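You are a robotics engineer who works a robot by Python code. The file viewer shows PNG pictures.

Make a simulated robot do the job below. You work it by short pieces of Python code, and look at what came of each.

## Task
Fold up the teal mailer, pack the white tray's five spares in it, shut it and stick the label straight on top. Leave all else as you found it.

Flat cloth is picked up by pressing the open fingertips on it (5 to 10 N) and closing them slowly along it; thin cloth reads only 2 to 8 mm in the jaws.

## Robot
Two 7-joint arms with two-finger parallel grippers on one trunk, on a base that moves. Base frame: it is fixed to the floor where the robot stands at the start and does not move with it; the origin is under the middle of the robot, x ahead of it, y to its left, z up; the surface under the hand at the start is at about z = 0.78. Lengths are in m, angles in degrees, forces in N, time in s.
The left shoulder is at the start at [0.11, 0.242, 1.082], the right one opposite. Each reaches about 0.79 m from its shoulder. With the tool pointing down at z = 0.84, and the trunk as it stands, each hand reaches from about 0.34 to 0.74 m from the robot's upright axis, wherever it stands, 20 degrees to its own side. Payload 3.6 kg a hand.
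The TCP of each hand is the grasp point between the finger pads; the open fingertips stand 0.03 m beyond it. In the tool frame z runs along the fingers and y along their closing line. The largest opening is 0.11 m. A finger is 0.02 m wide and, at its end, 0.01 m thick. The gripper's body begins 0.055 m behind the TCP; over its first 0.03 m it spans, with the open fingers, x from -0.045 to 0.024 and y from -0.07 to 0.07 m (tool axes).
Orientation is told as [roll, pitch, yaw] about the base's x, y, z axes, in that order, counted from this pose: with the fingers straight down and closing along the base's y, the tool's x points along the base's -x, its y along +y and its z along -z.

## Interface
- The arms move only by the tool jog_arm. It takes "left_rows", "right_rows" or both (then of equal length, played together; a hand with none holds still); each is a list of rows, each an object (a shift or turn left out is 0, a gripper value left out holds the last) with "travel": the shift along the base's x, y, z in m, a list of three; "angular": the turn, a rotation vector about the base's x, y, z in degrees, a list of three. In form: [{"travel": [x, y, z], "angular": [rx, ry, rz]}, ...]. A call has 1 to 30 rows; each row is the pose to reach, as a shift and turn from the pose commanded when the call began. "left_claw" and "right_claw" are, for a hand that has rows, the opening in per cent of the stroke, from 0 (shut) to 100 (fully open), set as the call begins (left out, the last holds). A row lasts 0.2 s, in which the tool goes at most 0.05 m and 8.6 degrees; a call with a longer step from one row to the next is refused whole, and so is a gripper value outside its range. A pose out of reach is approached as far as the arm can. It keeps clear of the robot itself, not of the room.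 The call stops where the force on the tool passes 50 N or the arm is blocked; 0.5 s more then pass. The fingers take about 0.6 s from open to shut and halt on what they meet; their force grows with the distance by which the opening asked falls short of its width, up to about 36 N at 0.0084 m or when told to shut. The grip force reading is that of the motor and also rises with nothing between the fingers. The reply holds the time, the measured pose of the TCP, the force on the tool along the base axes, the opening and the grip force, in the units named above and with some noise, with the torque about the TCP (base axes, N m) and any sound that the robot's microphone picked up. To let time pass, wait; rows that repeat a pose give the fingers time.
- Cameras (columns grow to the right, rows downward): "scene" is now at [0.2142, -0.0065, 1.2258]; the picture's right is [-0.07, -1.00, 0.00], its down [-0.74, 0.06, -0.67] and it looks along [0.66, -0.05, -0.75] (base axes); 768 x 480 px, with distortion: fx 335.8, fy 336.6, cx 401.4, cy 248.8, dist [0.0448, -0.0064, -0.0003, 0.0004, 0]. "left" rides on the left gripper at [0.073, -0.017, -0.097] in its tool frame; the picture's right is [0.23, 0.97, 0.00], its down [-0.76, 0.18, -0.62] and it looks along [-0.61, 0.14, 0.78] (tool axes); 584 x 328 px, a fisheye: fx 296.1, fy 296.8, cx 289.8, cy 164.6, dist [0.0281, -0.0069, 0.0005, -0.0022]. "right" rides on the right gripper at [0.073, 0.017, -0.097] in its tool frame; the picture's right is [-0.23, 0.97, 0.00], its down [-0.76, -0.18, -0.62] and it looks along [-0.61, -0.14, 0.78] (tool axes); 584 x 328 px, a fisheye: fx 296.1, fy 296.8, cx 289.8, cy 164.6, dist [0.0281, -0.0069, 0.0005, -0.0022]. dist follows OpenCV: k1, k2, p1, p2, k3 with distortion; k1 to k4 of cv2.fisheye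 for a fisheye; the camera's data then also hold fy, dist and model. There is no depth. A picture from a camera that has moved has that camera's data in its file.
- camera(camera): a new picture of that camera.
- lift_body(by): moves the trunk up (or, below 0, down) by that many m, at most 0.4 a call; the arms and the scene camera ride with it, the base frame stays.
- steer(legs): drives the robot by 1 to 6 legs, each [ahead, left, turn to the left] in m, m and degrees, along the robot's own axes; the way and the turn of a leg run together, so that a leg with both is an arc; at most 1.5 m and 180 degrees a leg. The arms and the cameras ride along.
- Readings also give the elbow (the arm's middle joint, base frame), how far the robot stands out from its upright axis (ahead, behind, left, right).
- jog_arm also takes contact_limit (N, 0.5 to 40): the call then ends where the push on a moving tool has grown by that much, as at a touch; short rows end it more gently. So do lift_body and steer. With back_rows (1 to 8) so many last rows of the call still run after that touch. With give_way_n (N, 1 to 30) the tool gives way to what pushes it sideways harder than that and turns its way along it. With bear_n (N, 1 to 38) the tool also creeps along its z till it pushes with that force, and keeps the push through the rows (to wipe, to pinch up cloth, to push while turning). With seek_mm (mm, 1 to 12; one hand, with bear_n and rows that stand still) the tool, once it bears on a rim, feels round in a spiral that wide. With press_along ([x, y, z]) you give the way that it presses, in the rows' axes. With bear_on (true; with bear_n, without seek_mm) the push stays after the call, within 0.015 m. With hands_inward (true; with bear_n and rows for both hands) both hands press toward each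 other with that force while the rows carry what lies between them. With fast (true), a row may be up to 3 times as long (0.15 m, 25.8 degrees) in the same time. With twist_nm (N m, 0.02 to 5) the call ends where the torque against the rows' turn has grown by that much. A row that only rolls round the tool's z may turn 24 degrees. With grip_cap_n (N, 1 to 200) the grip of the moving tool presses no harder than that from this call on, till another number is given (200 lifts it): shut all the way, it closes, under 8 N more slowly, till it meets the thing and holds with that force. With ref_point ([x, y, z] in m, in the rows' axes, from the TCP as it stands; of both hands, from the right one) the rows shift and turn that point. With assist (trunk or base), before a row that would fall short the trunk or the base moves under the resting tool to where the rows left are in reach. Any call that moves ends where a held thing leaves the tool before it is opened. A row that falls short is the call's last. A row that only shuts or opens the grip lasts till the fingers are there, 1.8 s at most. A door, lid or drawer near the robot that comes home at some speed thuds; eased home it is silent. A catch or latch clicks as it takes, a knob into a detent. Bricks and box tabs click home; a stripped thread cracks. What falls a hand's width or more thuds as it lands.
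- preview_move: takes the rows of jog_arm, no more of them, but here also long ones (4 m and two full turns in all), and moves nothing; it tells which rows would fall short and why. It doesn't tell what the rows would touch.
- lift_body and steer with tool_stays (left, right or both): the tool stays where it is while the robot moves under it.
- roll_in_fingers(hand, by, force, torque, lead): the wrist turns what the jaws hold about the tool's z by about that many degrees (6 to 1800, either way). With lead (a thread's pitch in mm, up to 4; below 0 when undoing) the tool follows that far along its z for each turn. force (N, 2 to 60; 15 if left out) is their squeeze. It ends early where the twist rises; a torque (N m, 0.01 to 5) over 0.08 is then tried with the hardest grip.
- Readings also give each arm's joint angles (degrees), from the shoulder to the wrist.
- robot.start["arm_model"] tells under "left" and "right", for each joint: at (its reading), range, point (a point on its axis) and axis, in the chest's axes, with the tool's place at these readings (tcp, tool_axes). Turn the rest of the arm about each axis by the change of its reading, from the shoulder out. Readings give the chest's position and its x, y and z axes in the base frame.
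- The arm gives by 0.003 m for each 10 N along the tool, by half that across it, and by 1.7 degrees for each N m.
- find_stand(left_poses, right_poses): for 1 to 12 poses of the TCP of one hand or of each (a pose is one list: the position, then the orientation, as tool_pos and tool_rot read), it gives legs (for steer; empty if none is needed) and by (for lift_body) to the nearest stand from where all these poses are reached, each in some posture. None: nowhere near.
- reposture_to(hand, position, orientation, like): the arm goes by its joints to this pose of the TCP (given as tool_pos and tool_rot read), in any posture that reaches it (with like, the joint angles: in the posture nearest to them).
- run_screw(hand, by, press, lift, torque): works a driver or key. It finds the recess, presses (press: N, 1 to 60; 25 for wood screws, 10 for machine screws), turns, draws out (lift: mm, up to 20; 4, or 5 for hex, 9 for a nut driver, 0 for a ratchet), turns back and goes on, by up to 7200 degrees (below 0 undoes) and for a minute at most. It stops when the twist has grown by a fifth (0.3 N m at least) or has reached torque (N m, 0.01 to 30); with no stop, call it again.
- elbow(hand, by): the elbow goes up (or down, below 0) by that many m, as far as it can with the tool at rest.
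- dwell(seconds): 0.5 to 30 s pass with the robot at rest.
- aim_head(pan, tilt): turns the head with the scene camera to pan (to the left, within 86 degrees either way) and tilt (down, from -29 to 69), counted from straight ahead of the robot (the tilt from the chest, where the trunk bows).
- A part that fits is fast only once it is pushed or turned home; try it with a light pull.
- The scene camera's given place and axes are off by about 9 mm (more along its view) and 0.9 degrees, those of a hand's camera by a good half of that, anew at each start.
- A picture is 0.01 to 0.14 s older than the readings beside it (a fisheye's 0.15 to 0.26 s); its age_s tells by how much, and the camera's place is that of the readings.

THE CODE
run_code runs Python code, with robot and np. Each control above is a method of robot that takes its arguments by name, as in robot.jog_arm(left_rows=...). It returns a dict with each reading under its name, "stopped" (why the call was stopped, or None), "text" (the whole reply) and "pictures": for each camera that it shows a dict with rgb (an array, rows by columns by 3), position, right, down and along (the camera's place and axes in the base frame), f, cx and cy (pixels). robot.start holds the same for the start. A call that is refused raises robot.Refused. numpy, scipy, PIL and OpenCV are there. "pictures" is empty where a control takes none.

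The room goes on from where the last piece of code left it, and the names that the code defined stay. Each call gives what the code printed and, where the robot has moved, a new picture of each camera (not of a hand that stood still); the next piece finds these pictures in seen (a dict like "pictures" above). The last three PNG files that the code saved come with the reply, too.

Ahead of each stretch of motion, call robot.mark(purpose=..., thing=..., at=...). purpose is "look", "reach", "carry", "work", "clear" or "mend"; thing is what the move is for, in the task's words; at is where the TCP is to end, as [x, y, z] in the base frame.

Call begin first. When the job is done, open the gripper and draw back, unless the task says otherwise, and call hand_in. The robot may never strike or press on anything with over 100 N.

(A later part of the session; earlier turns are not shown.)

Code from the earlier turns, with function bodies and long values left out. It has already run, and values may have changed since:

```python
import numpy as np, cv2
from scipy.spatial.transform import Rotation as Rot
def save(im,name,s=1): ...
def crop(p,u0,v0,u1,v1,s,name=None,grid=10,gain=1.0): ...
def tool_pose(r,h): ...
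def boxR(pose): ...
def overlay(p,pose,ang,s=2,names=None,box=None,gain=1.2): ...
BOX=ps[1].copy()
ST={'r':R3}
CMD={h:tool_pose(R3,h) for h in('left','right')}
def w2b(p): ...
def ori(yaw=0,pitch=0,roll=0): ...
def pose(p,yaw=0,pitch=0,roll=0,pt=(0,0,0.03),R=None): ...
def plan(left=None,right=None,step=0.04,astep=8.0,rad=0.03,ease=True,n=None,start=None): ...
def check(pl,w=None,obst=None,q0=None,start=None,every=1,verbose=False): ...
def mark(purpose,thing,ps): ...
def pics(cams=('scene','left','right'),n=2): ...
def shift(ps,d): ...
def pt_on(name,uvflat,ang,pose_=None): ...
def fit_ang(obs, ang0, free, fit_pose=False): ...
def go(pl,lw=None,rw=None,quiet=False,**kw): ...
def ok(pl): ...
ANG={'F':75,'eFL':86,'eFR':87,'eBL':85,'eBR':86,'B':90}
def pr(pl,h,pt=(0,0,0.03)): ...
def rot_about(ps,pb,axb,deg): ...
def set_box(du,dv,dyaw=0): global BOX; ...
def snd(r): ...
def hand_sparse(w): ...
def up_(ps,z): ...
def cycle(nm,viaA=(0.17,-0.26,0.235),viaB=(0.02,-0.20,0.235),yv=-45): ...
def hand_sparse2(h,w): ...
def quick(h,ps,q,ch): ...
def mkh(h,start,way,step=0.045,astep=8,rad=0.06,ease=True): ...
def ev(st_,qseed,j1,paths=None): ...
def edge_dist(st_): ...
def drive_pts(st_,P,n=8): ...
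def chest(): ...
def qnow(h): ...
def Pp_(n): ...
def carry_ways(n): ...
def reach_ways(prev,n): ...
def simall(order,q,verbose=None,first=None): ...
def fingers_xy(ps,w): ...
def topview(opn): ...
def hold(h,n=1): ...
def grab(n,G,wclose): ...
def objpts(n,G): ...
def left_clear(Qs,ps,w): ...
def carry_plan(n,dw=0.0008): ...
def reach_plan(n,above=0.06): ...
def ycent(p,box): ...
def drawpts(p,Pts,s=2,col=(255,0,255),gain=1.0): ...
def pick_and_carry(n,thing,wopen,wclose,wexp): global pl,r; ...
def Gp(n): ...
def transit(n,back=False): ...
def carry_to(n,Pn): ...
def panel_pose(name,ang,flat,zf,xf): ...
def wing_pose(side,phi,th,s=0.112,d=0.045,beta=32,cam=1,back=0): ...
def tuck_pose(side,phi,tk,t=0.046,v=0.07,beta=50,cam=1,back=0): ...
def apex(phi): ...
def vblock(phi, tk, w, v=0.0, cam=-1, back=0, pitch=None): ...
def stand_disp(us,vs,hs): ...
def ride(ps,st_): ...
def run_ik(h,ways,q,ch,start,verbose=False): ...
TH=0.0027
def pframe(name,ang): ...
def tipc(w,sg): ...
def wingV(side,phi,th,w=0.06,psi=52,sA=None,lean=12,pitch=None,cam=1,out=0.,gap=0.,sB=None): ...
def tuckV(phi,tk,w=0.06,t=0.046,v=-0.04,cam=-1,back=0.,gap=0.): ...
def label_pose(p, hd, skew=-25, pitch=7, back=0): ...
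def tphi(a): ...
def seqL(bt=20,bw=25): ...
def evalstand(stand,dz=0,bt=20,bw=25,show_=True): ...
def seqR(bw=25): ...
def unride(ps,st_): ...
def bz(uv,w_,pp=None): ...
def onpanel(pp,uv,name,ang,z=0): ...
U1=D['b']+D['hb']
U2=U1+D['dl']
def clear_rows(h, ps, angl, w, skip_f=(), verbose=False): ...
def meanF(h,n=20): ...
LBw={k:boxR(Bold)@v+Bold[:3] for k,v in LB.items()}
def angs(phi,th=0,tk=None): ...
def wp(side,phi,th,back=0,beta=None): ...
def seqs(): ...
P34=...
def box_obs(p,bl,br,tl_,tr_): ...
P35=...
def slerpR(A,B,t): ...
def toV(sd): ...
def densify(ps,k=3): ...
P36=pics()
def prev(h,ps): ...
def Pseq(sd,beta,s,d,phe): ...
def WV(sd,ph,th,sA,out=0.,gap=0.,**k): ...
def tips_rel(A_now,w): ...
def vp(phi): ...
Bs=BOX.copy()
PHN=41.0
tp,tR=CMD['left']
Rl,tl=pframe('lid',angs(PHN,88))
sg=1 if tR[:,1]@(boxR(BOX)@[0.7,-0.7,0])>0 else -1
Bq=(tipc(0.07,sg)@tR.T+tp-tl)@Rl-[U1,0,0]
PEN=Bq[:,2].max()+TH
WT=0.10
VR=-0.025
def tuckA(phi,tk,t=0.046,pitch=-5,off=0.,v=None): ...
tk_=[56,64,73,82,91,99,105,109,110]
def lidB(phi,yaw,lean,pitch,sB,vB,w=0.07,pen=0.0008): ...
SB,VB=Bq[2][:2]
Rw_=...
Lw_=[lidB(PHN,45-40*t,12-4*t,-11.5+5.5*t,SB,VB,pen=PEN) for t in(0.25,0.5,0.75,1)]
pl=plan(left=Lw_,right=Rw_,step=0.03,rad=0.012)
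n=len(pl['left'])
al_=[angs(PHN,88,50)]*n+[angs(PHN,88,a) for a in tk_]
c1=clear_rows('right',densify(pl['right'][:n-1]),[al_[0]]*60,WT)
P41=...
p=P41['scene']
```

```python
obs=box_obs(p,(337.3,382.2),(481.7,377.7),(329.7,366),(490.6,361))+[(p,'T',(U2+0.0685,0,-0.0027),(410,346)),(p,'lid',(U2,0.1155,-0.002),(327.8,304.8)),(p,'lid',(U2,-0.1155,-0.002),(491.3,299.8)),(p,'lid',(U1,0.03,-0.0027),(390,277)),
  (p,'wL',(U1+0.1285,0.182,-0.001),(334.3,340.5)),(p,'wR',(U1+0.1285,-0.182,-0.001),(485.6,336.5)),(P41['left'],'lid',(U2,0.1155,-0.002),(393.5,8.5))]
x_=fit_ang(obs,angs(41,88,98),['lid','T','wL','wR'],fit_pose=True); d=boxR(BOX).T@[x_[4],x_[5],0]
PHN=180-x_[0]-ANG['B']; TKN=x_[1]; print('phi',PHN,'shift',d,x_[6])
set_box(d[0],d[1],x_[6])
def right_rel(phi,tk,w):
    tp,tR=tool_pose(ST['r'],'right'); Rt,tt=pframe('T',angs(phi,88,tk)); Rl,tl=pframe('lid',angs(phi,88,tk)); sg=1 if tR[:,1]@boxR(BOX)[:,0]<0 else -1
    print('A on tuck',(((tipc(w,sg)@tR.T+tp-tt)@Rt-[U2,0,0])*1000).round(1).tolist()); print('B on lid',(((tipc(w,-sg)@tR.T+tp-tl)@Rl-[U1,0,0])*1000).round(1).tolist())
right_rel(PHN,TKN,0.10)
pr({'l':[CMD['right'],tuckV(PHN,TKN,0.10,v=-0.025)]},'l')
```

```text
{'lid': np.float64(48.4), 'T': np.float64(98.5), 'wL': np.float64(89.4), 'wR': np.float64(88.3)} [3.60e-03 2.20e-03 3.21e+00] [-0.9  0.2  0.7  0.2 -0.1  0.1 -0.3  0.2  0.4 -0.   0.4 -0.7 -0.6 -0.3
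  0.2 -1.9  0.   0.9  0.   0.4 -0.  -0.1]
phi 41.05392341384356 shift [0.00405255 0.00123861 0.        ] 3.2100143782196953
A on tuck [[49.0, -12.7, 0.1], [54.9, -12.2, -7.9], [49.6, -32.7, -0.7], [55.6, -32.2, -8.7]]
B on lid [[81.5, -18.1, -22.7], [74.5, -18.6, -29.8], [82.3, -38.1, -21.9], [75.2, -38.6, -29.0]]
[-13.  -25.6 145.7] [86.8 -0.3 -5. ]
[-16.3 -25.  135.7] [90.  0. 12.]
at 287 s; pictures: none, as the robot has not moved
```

```python
tp,tR=CMD['right']; sg=1 if tR[:,1]@boxR(BOX)[:,0]<0 else -1
Apt=w2b(tp+tR@[0,sg*0.05,0.03]).ravel()
def Rrot(t,dp=13.5): return rot_about(rot_about(CMD['right'],Apt,(0,0,1),3.2*t),Apt,(0,1,0),dp*t)
endR=Rrot(1); Rl,tl=pframe('lid',angs(PHN)); print((((tipc(0.1,-sg)@endR[1].T+endR[0]-tl)@Rl-[U1,0,0])*1000).round(1)); pr({'l':[endR]},'l')
cl=CMD['left']
pl={'right':[Rrot(0.3),Rrot(0.65),Rrot(0.9),endR,endR,endR,endR],'left':[cl,cl,cl,shift(cl,(0.002,0,0.002)),shift(cl,(0.008,0.006,0.014)),shift(cl,(0.012,0.022,0.03)),shift(cl,(0.012,0.03,0.036))]}
check(pl,w={'left':0.07,'right':0.1})
if ok(pl):
    mark('work','lid of the teal mailer',endR)
    r=go(pl); snd(r)
    P42=pics()
    save(overlay(P42['scene'],BOX,angs(PHN,88,TKN),4,box=(270,170,540,410),gain=1.6),'a.png')
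    right_rel(PHN,TKN,0.10)
```

```text
[[ 65.6 -12.8  -6. ]
 [ 57.1 -12.8 -11.3]
 [ 65.6 -32.8  -6. ]
 [ 57.1 -32.8 -11.3]]
[-13.3 -22.8 133.9] [90.  -0.   8.5]
7 rows {'l_ik': (-0.0, 6), 'l_low': (0.197, 0), 'r_ik': (-0.0, 6), 'board': (0.187, 3), 'r_low': (0.212, 6), 'hands': (0.033, 3)} {'right': [78, 15, -86, 91, -136, 112, 126], 'left': [90, 38, -97, 104, 105, -84, 95]}
left tip [ 51.2 135.2 154.9] yaw,roll,pitch [ 1.8 -8.5 -5.7] F [-0.2 -0.6 -0.2] M [ 0.   -0.03 -0.02] w 0.0696 0.1 q [90, 38, -97, 104, 104, -84, 96]
right tip [-14.8 -23.7 134.3] yaw,roll,pitch [90.  -0.   8.9] F [-2.7  0.1  2.7] M [-0.01  0.17  0.03] w 0.1 1.4 q [78, 16, -86, 91, -136, 113, 126]
None | time_s: 289.2 ; left joints allow a turn about the tool's z of: [270.0, -80.0] ; right joints allow a turn about the tool's z of: [60.0, -310.0] ; stops so far: 1, the hardest at 57 N
SOUND: []
A on tuck [[48.9, -13.7, 0.4], [52.9, -13.7, -8.7], [48.9, -33.7, 0.4], [52.9, -33.7, -8.7]]
B on lid [[66.7, -13.6, -4.9], [58.3, -13.6, -10.3], [66.7, -33.6, -5.0], [58.3, -33.6, -10.3]]
at 289 s; pictures: scene, right, left, a.png
```

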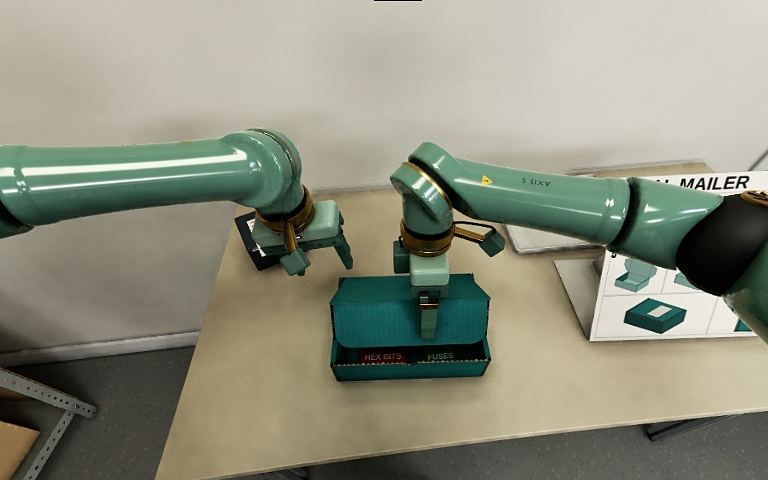

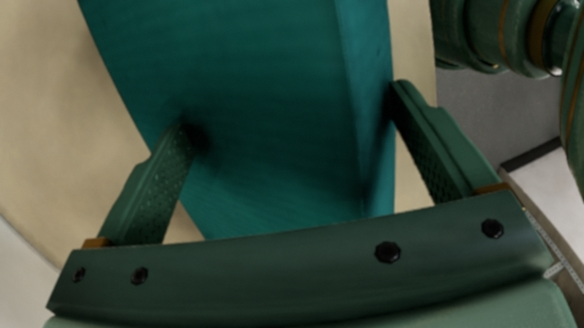

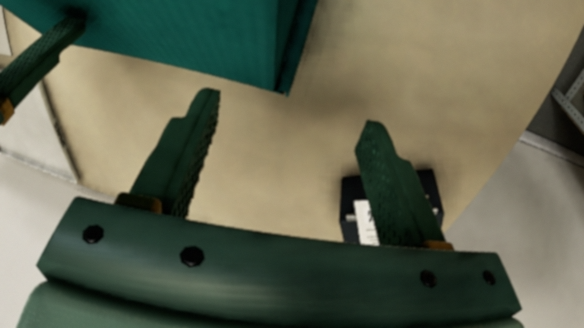

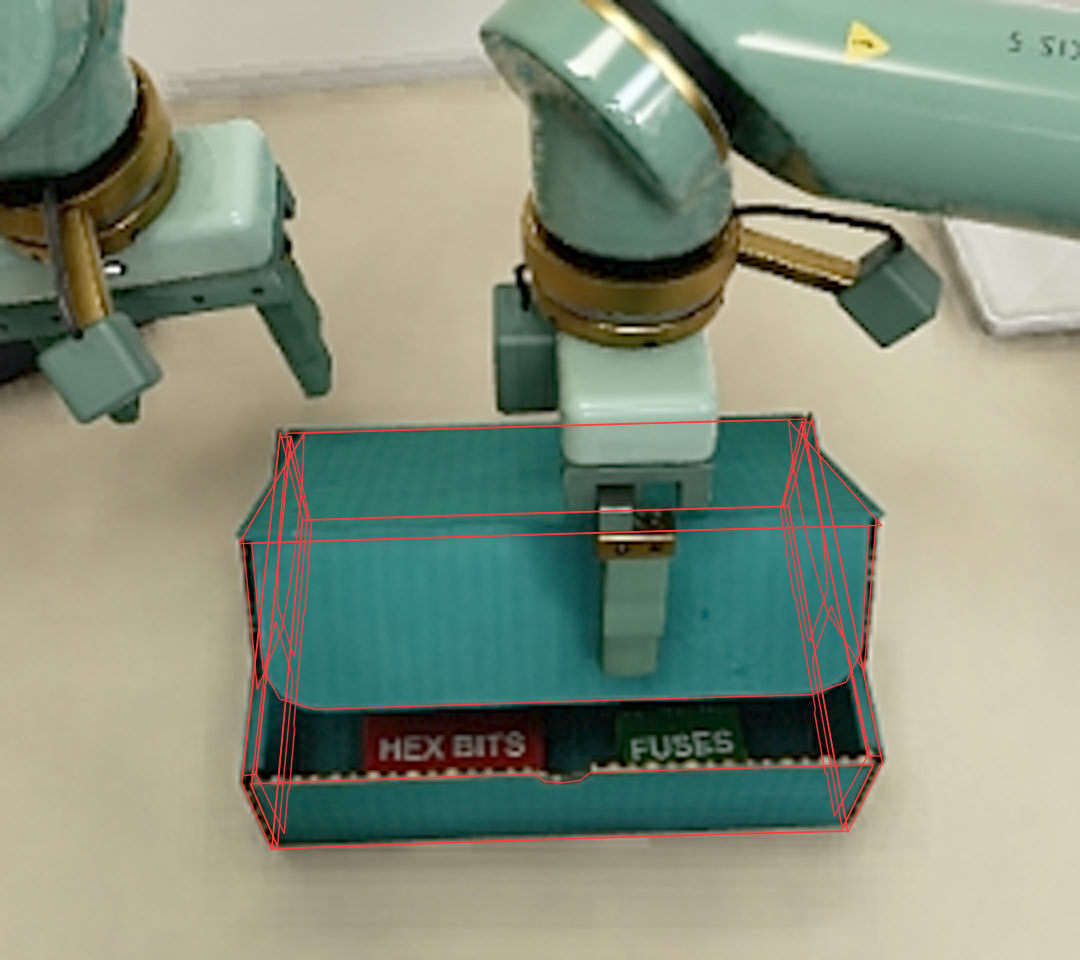

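```python
HG=w2b(pt_on('lid',(U1,0,0),angs(41))).ravel(); print(HG)
tp,tR=CMD['right']; jd=-sg*tR[:,1]
def Rlow(dphi,k,base=None):
    b=base or (tp+jd*0.0055*k,tR); return rot_about(b,HG,(0,1,0),-dphi)
pl={'right':[Rlow(2,0.3),Rlow(5,0.85),Rlow(8,1),Rlow(10,1),Rlow(11,1)]}
pr(pl,'right')
if ok(pl):
    mark('work','tuck flap and lid of the teal mailer',pl['right'][-1])
    r=go(pl,rw=0.089); snd(r)
    P43=pics()
    save(overlay(P43['scene'],BOX,angs(31,88,111),4,box=(270,170,540,410),gain=1.6),'a.png')
    save(crop(P43['scene'],322,268,500,392,6,grid=5,gain=2.0),'b.png')
    right_rel(31,111,0.089)
```

```text
[8.17133106e-02 4.61320494e-18 7.89969919e-02]
[-13.5 -22.8 130.4] [90.  -0.   6.5]
[-13.  -22.8 125.2] [90.  -0.   3.5]
[-14.5 -22.8 120.1] [90.  -0.   0.5]
[-15.9 -22.8 116.8] [90.  -0.  -1.5]
[-16.5 -22.8 115.1] [90.  -0.  -2.5]
left tip [ 52. 134. 156.] yaw,roll,pitch [ 1.8 -8.5 -5.7] F [-0.3 -0.2 -0.7] M [ 0.02  0.   -0.03] w 0.0696 0.1 q [90, 38, -97, 104, 104, -84, 96]
right tip [-16.7 -22.8 116.6] yaw,roll,pitch [89.7 -0.1 -2.5] F [-2.   0.1  3. ] M [-0.01  0.07 -0.03] w 0.0895 2.1 q [76, 18, -88, 101, -147, 108, 136]
None | time_s: 290.4 ; right joints allow a turn about the tool's z of: [50.0, -330.0] ; stops so far: 1, the hardest at 57 N
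SOUND: []
A on tuck [[46.7, -12.6, 1.6], [48.9, -12.5, -8.1], [46.7, -32.6, 1.5], [48.9, -32.5, -8.2]]
B on lid [[66.5, -13.0, -6.1], [58.2, -13.0, -11.6], [66.6, -33.0, -6.1], [58.3, -33.0, -11.6]]
at 290 s; pictures: scene, right, a.png, b.png
```

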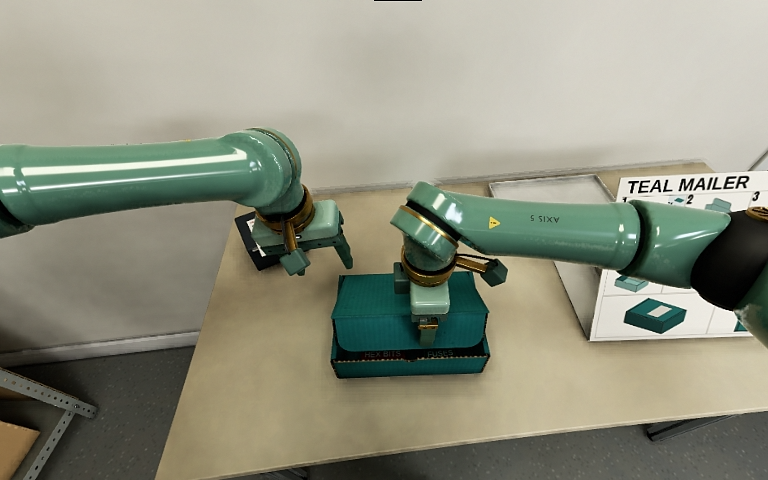

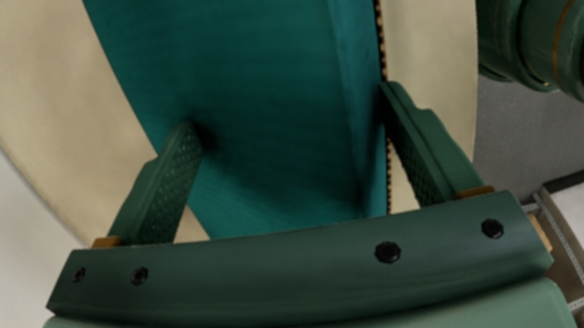

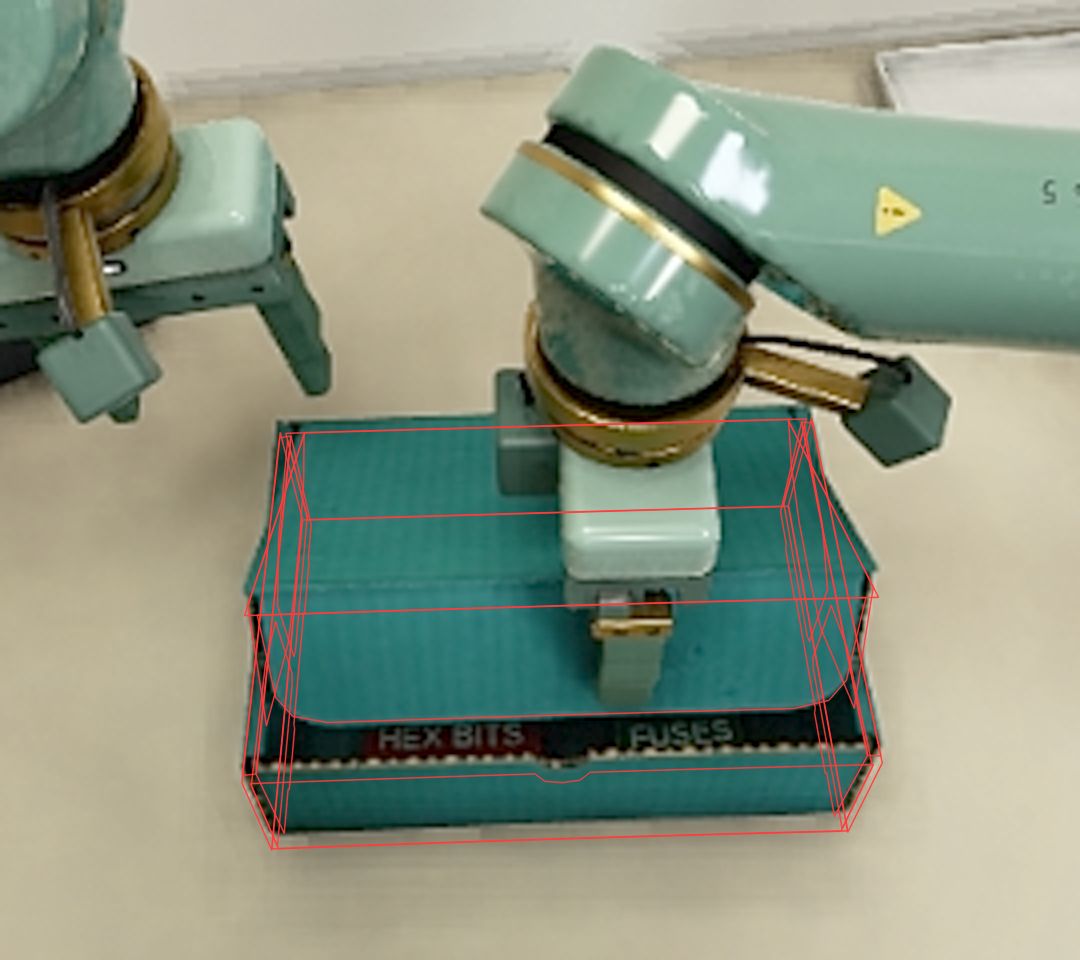

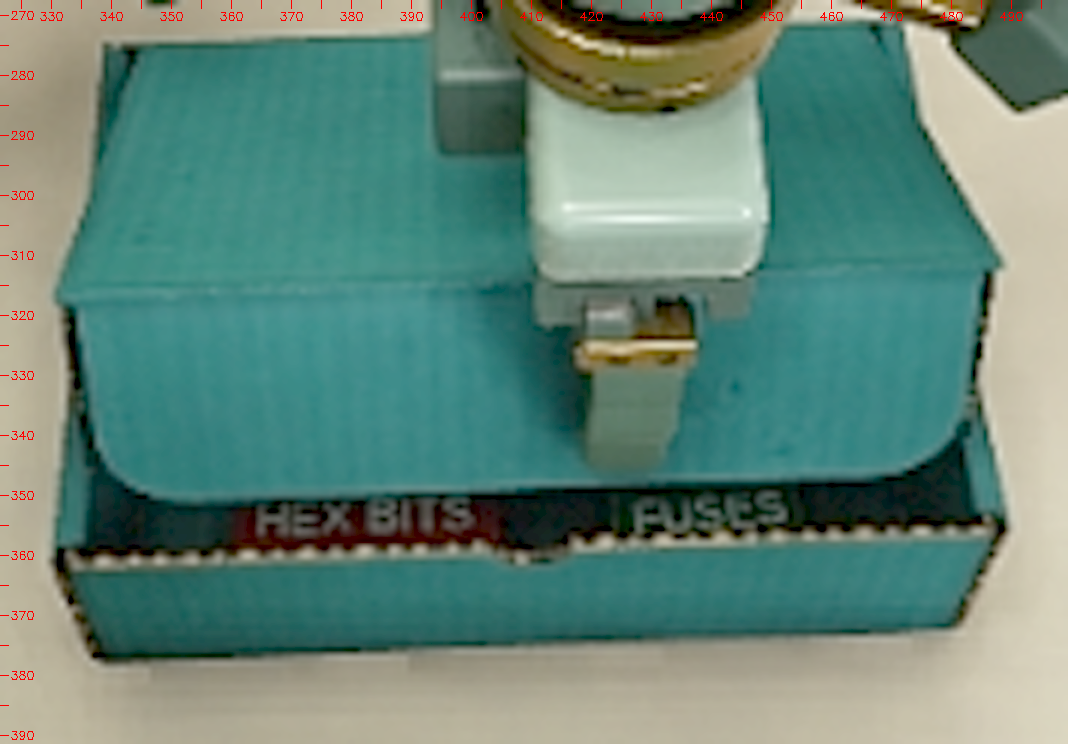

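```python
p=P43['scene']
obs=box_obs(p,(337.5,377.7),(481,371.8),(330.3,361),(489.2,355.3))+[(p,'T',(U2+0.0685,0,-0.0027),(410,349)),(p,'lid',(U2,0.1155,-0.002),(330.6,317.5)),(p,'lid',(U2,-0.1155,-0.002),(488.5,312)),(p,'lid',(U1,0.03,-0.0027),(388,273.5))]
x_=fit_ang(obs,angs(32,88,104),['lid','T'],fit_pose=True); d=boxR(BOX).T@[x_[2],x_[3],0]
PHN=180-x_[0]-ANG['B']; TKN=x_[1]; print('phi',PHN,'tuck',TKN,'shift',d,x_[4])
set_box(d[0],d[1],x_[4]); right_rel(PHN,TKN,0.0895)
tipT=w2b(pt_on('T',(U2+0.0685,0,-0.0027),angs(PHN,88,TKN))).ravel(); print('tuck tip',tipT,'radius',np.linalg.norm((tipT-HG)[[0,2]]),'wall',np.linalg.norm([-0.0828-HG[0],0.0755-HG[2]]))
save(overlay(P43['right'],BOX,angs(PHN,88,TKN),4,names=['T','lid','F'],box=(290,0,450,240),gain=2.0),'a.png')
save(overlay(p,BOX,angs(PHN,88,TKN),6,names=['T','lid','F'],box=(322,268,500,392),gain=1.8),'b.png')
```

```text
{'lid': np.float64(58.6), 'T': np.float64(104.0)} [0.0079 0.0033 0.6267] [-0.6  0.5  0.4  0.3 -0.1  0.6 -0.1 -0.3 -0.1  0.  -0.5  0.3 -0.  -0.3
  1.3 -1.9]
phi 30.891973643546947 tuck 103.9891494137446 shift [0.00850845 0.00086436 0.        ] 0.6267336724954063
A on tuck [[48.5, -12.7, -1.2], [51.8, -12.5, -10.6], [48.5, -32.7, -1.5], [51.9, -32.5, -11.0]]
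B on lid [[73.7, -14.1, -1.9], [65.4, -14.2, -7.4], [74.0, -34.1, -1.8], [65.7, -34.2, -7.3]]
tuck tip [-7.72301355e-02  2.87934889e-18  9.58752123e-02] radius 0.15983708383466116 wall 0.16455047345022103
at 290 s; pictures: a.png, b.png
```

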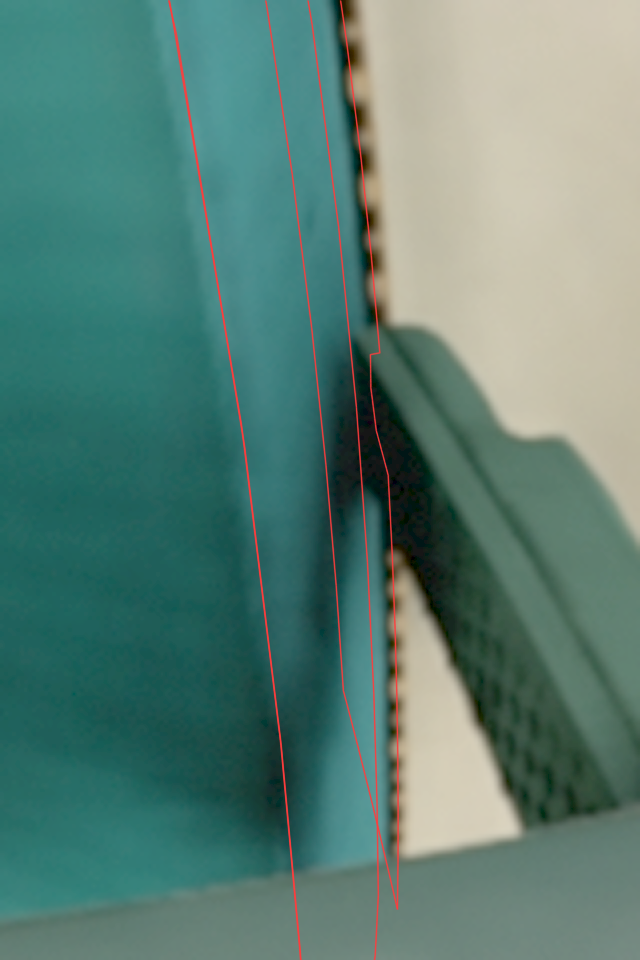

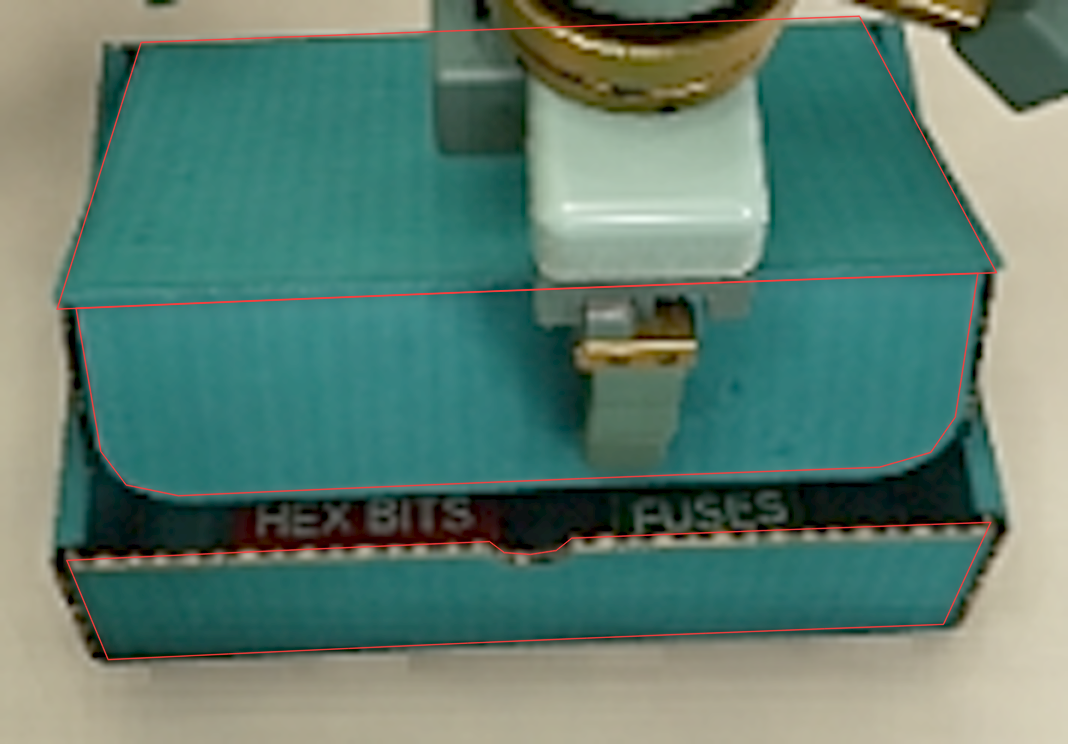

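```python
HG=w2b(pt_on('lid',(U1,0,0),angs(41))).ravel()
tp,tR=CMD['right']; jd=-sg*tR[:,1]
def Rlow(dphi,k): return rot_about((tp+jd*0.002*k,tR),HG,(0,1,0),-dphi)
pl={'right':[Rlow(1.5,0.4),Rlow(3.5,1),Rlow(5.5,1),Rlow(7.5,1),Rlow(9.5,1),Rlow(11.3,1)]}
print((w2b(pl['right'][-1][0]+pl['right'][-1][1]@np.array([0,sg*0.0525,0.03]))*1000).round(1))
if ok(pl):
    mark('work','tuck flap and lid of the teal mailer',pl['right'][-1])
    r=go(pl,rw=0.085,contact_limit=4.5); snd(r)
    P44=pics(('scene','right'))
    save(overlay(P44['scene'],BOX,angs(19.6,88,106),6,names=['T','lid','F'],box=(322,262,500,392),gain=1.8),'a.png')
    save(crop(P44['scene'],322,300,500,385,6,grid=5,gain=2.0),'b.png')
    right_rel(19.6,106,0.085)
```

```text
[-79.3 -22.8  81.3]
left tip [ 44.8 132.4 156.1] yaw,roll,pitch [ 1.2 -8.6 -5.6] F [ 0.   0.1 -0.7] M [ 0.01 -0.03  0.  ] w 0.0696 0.0 q [90, 38, -97, 104, 104, -84, 96]
right tip [-28.9 -24.1  95.5] yaw,roll,pitch [ 89.2  -0.1 -13.9] F [-1.5 -1.7  5.1] M [-0.06 -0.22 -0.08] w 0.0863 3.1 q [73, 19, -93, 109, -161, 105, 146]
None | time_s: 292.0 ; right joints allow a turn about the tool's z of: [30.0, -360.0] ; stops so far: 1, the hardest at 57 N
SOUND: []
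A on tuck [[47.0, -13.6, 1.0], [50.0, -13.4, -8.5], [47.1, -33.5, 0.7], [50.1, -33.4, -8.8]]
B on lid [[74.2, -14.7, -2.0], [65.9, -14.9, -7.5], [74.5, -34.7, -1.8], [66.1, -34.9, -7.4]]
at 292 s; pictures: scene, right, a.png, b.png
```

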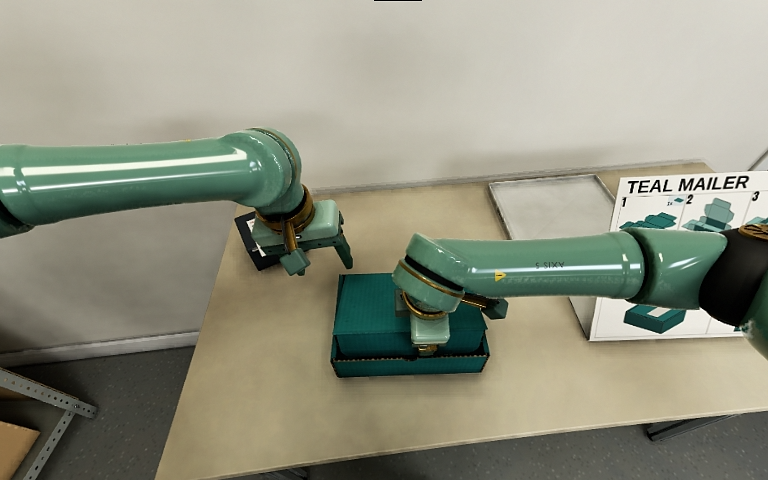

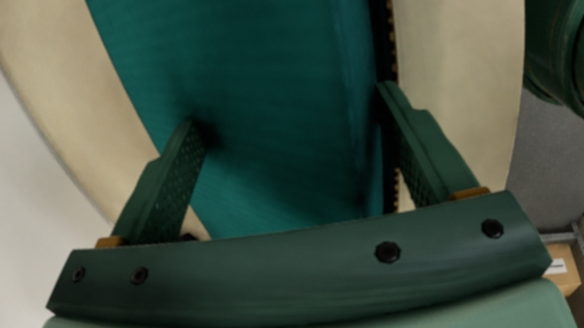

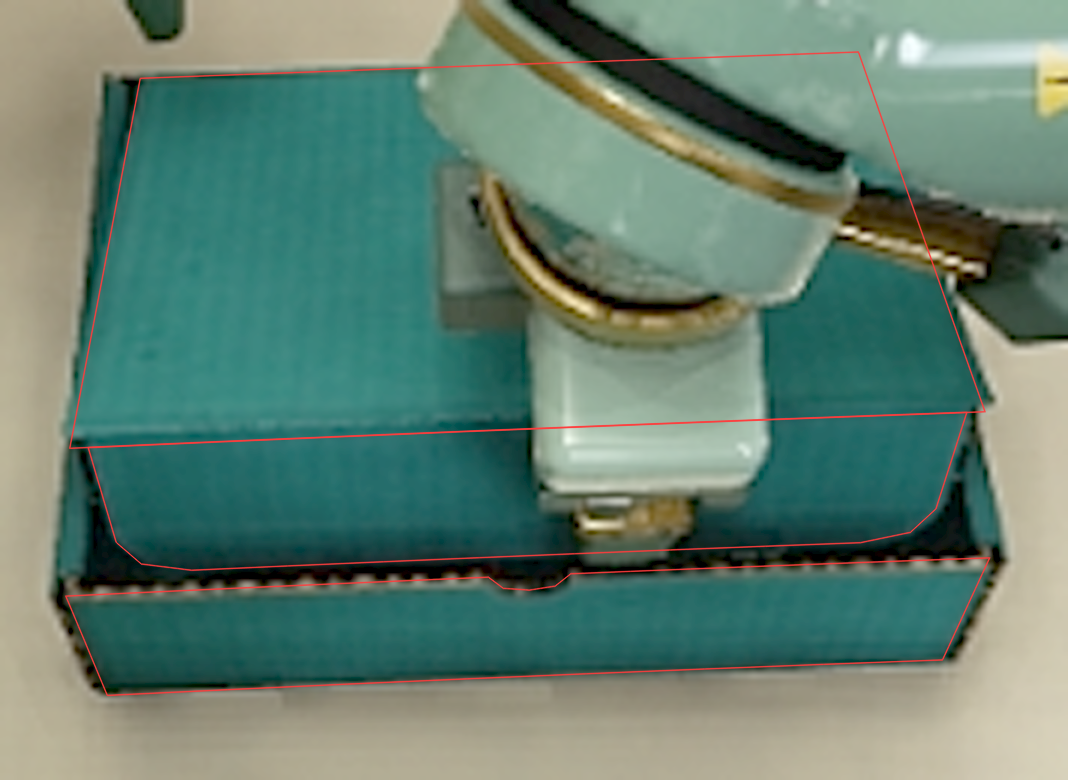

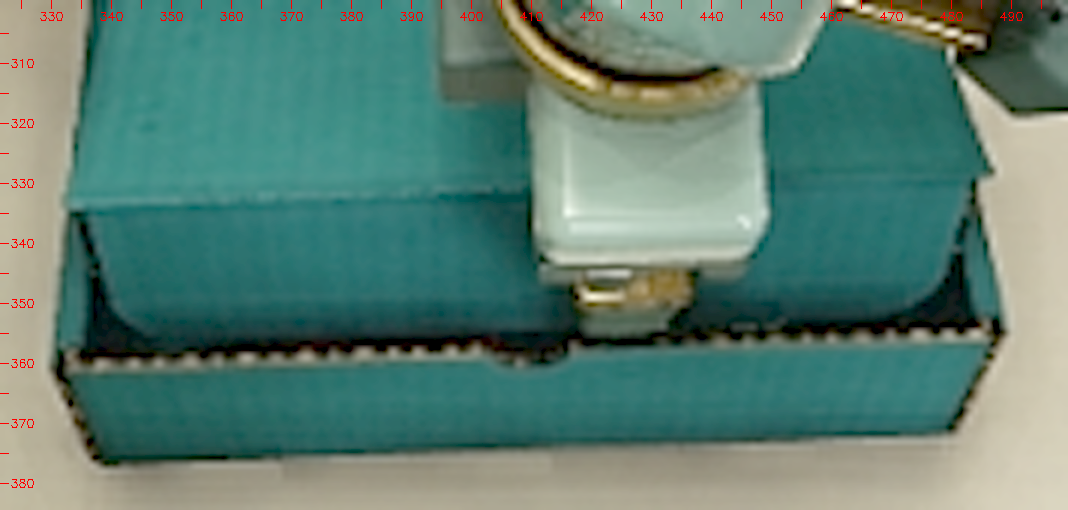

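```python
tp,tR=CMD['right']; Bpt=w2b(tp+tR@[0,-sg*0.043,0.03]).ravel(); print('B',Bpt)
W2=0.096; PH0=19.6
def closeB(phi,Aw=0.0835):
    B=HG+Rot.from_euler('y',-(PH0-phi),degrees=True).apply(Bpt-HG); B[1]=Bpt[1]
    pitch=-np.degrees(np.arcsin((B[2]-Aw)/W2))
    return pose(B,R=ori(89.4,pitch,0),pt=(0,-sg*W2/2,0.03))
phs=[18.6,16.5,14,11.5,9,6.5,4,1.7,-0.6]
pl={'right':[closeB(a,Aw=0.0835 if a>2 else 0.0828) for a in phs]}; pr({'r':[CMD['right']]+pl['right']},'r')
print([(w2b(p_[0]+p_[1]@np.array([0,sg*W2/2,0.03]))*1000).round(1).ravel().tolist() for p_ in pl['right']])
if ok(pl):
    mark('work','lid of the teal mailer',pl['right'][-1])
    r=go(pl,rw=W2,contact_limit=9); snd(r)
    P45=pics()
    save(overlay(P45['scene'],BOX,angs(0,88,88),6,names=['lid','F'],box=(322,262,500,392),gain=1.8),'a.png')
    save(crop(P45['scene'],322,262,500,392,6,grid=5,gain=2.0),'b.png')
```

```text
B [ 0.01343211 -0.02386098  0.10412079]
[-28.3 -23.4  93.9] [ 89.4  -0.  -13.8]
[-34.  -23.4  93.2] [ 89.4   0.  -11.7]
[-35.1 -23.4  91.9] [ 89.4   0.  -10.1]
[-36.2 -23.4  90.4] [89.4  0.  -8.3]
[-37.1 -23.4  88.9] [89.4 -0.  -6.4]
[-37.9 -23.4  87.3] [89.4  0.  -4.6]
[-38.4 -23.4  85.7] [89.4  0.  -2.7]
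[-38.8 -23.4  84.2] [89.4  0.  -0.8]
[-39.  -23.4  82.4] [89.4  0.   0.5]
[-39.  -23.4  80.9] [89.4  0.   2.3]
[[-81.0, -22.9, 83.5], [-82.3, -22.9, 83.5], [-83.7, -22.9, 83.5], [-84.8, -22.9, 83.5], [-85.7, -22.9, 83.5], [-86.4, -22.9, 83.5], [-86.8, -22.9, 83.5], [-87.0, -22.9, 82.8], [-87.0, -22.9, 82.8]]
left tip [ 45.  132.6 156. ] yaw,roll,pitch [ 1.2 -8.6 -5.6] F [-0.3 -0.1 -1. ] M [ 0.    0.   -0.01] w 0.0696 0.0 q [90, 38, -97, 104, 104, -84, 96]
right tip [-39.3 -24.8  82.8] yaw,roll,pitch [89.8  0.3  2. ] F [-0.9  1.7  4.7] M [ 0.01 -0.19  0.02] w 0.0959 0.1 q [72, 18, -89, 98, -145, 106, 134]
None | time_s: 294.1 ; right joints allow a turn about the tool's z of: [50.0, -330.0] ; stops so far: 1, the hardest at 57 N
SOUND: []
at 294 s; pictures: scene, right, a.png, b.png
```

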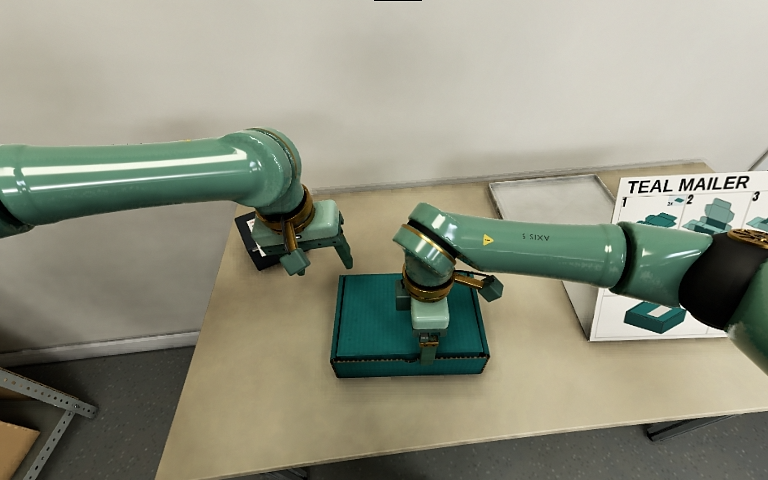

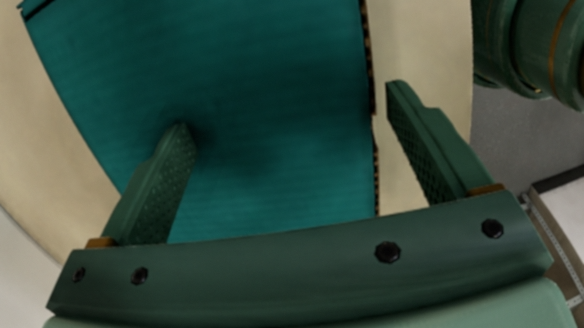

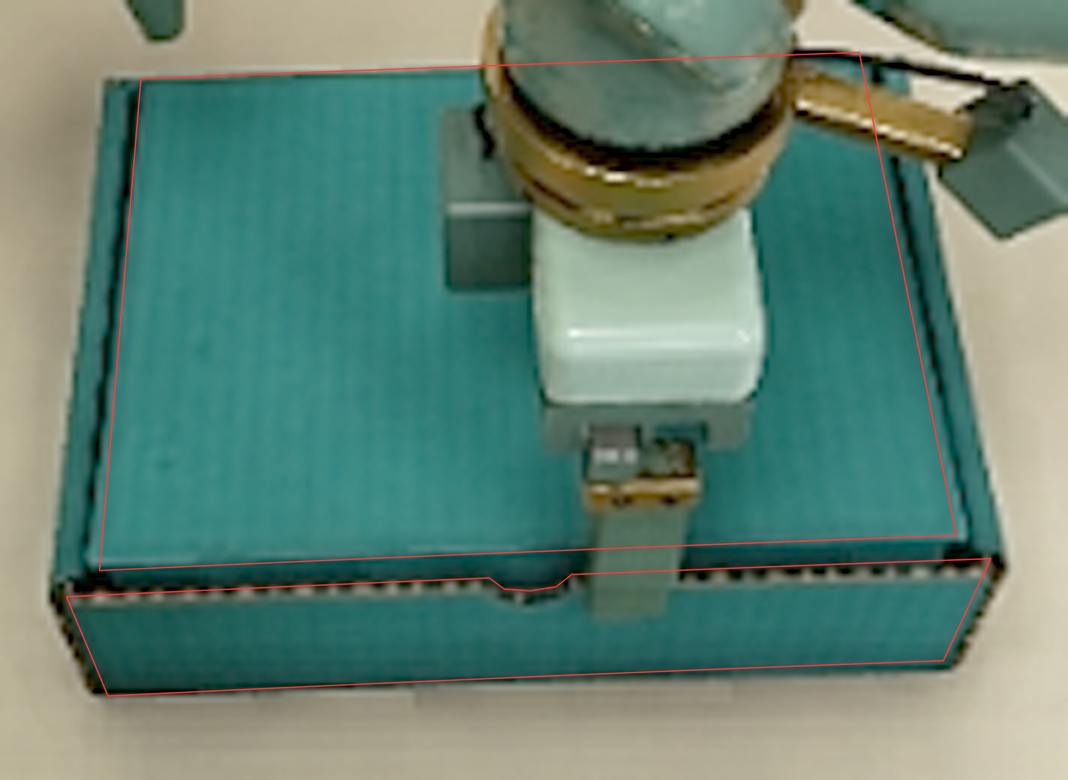

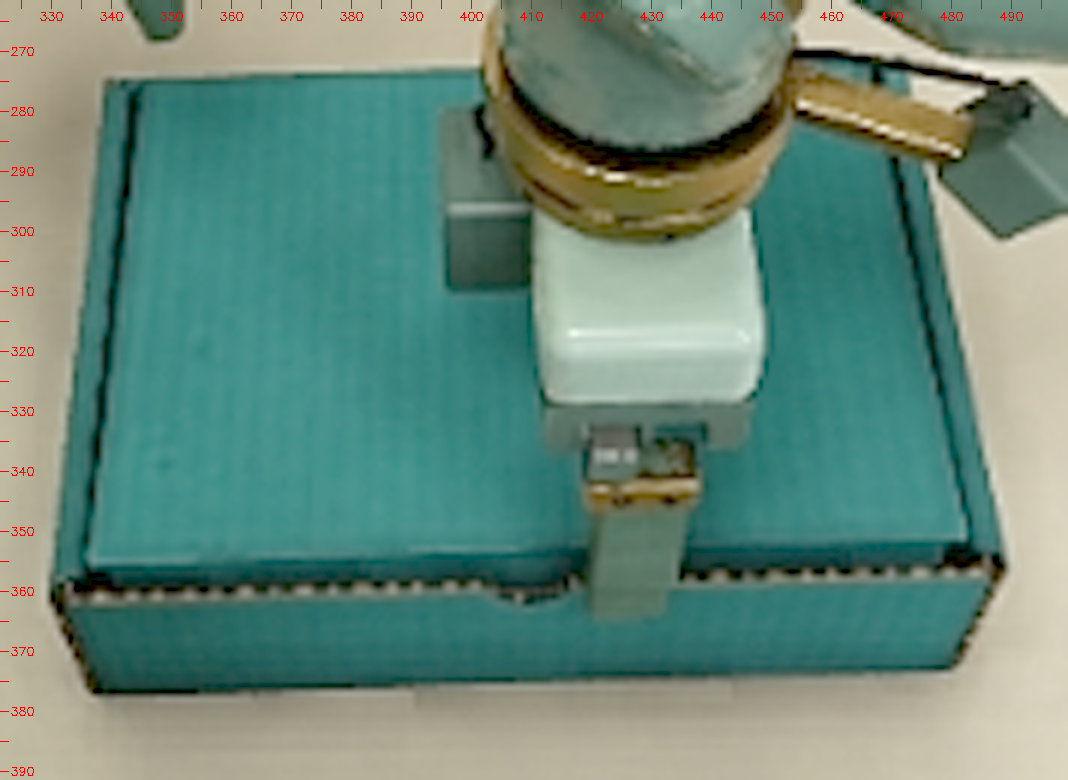

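```python
c=CMD['right']
pl={'right':[up_(c,-0.001),up_(c,-0.002),up_(c,-0.003),up_(c,-0.004),up_(c,-0.004),up_(c,-0.004)]}
mark('work','lid of the teal mailer',pl['right'][-1])
r=go(pl,contact_limit=6); snd(r)
P46=pics(('scene','right'))
save(crop(P46['scene'],322,262,500,392,6,grid=5,gain=2.0),'b.png')
```

```text
left tip [ 44.9 132.6 156. ] yaw,roll,pitch [ 1.2 -8.6 -5.6] F [-0.6 -0.5  0.1] M [-0.01 -0.02  0.  ] w 0.0696 0.1 q [90, 38, -97, 104, 104, -84, 96]
right tip [-40.5 -23.4  80.4] yaw,roll,pitch [89.6  0.2  1.8] F [-0.4  0.   4.6] M [-0.02 -0.26 -0.01] w 0.0959 0.1 q [71, 18, -89, 98, -146, 105, 135]
None | time_s: 295.6 ; right joints allow a turn about the tool's z of: [50.0, -330.0] ; stops so far: 1, the hardest at 57 N
SOUND: []
at 296 s; pictures: scene, right, b.png
```

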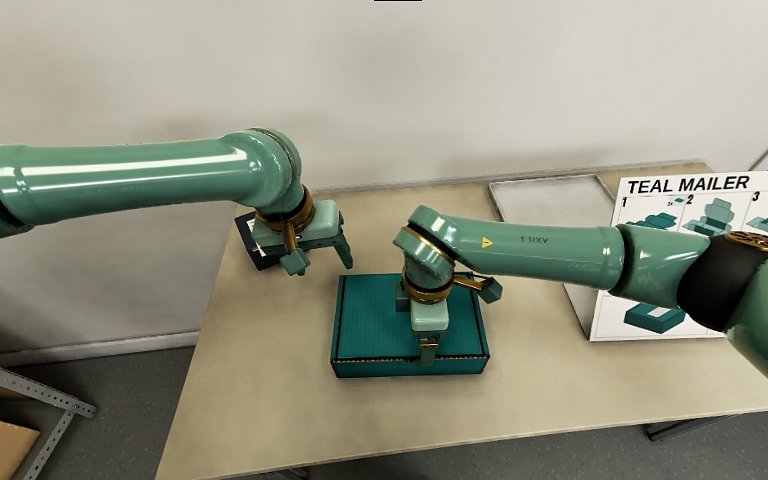

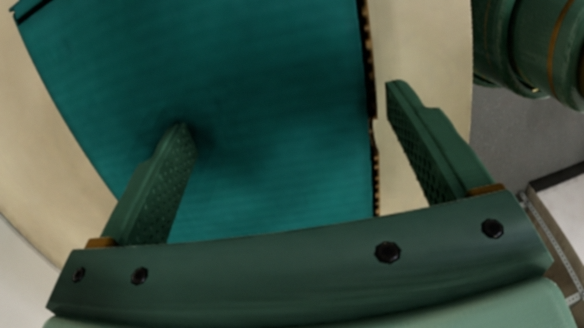

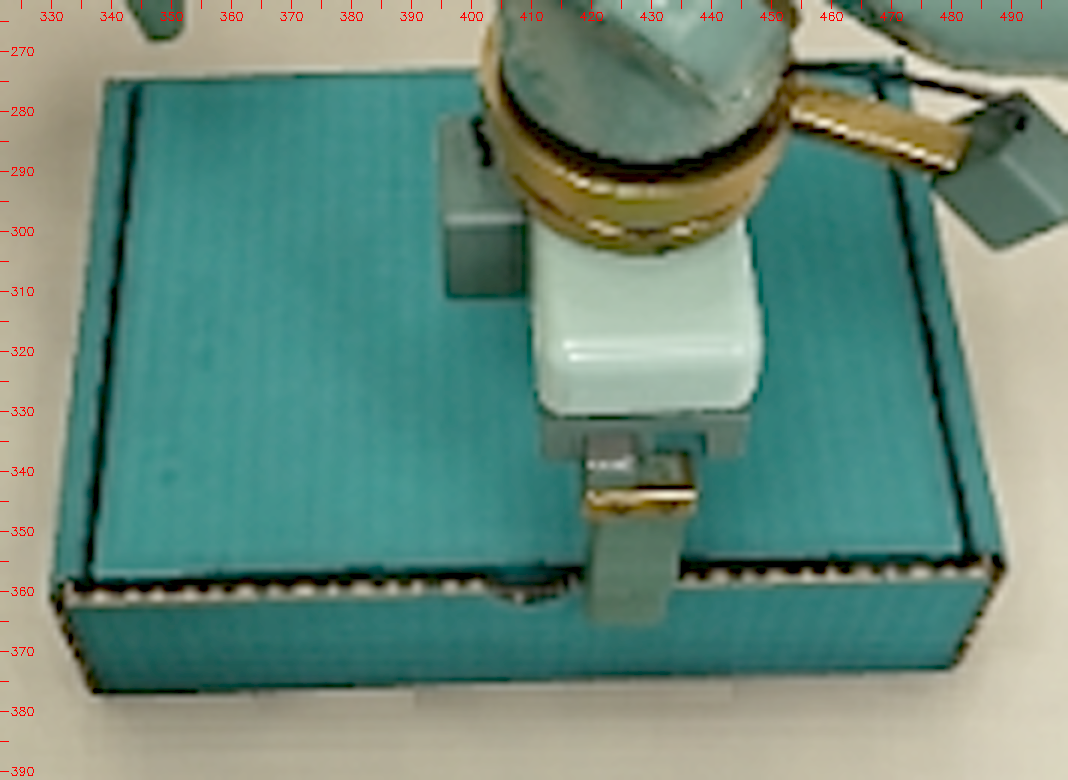

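```python
save(crop(P36['left'],205,135,355,245,7,grid=5,gain=1.0),'a.png'); save(crop(P35['left'],350,35,480,150,8,grid=5,gain=1.0),'b.png'); save(crop(P34['scene'],228,193,316,276,11,grid=5,gain=1.0),'c.png')
print({k:w2b(v).round(4).ravel().tolist() for k,v in LBw.items()})
x,y,hd=ST['r']['robot x, y, heading']; print('robot in box frame',w2b(np.array([x,y,0.78])).round(3),hd-BOX[3],BOX)
```

```text
{'nl': [0.1401, 0.2865, 0.0693], 'nr': [0.1738, 0.2159, 0.0737], 'fl': [0.2384, 0.3404, 0.0737], 'dl': [0.1596, 0.3193, -0.0017], 'dr': [0.2175, 0.2166, -0.0018], 'tl': [0.1568, 0.3176, 0.0699], 'tr': [0.218, 0.2163, 0.0698], 'bl': [0.2529, 0.372, 0.0687], 'barL': [0.1562, 0.3079, 0.0713], 'barR': [0.203, 0.2191, 0.0732], 'fr': [0.2751, 0.2724, 0.0737]}
robot in box frame [-0.44   0.021 -0.003] -2.9951316557071426 [ 0.47456144 -0.0812136   0.7826601  17.59513166]
at 296 s; pictures: a.png, b.png, c.png
```

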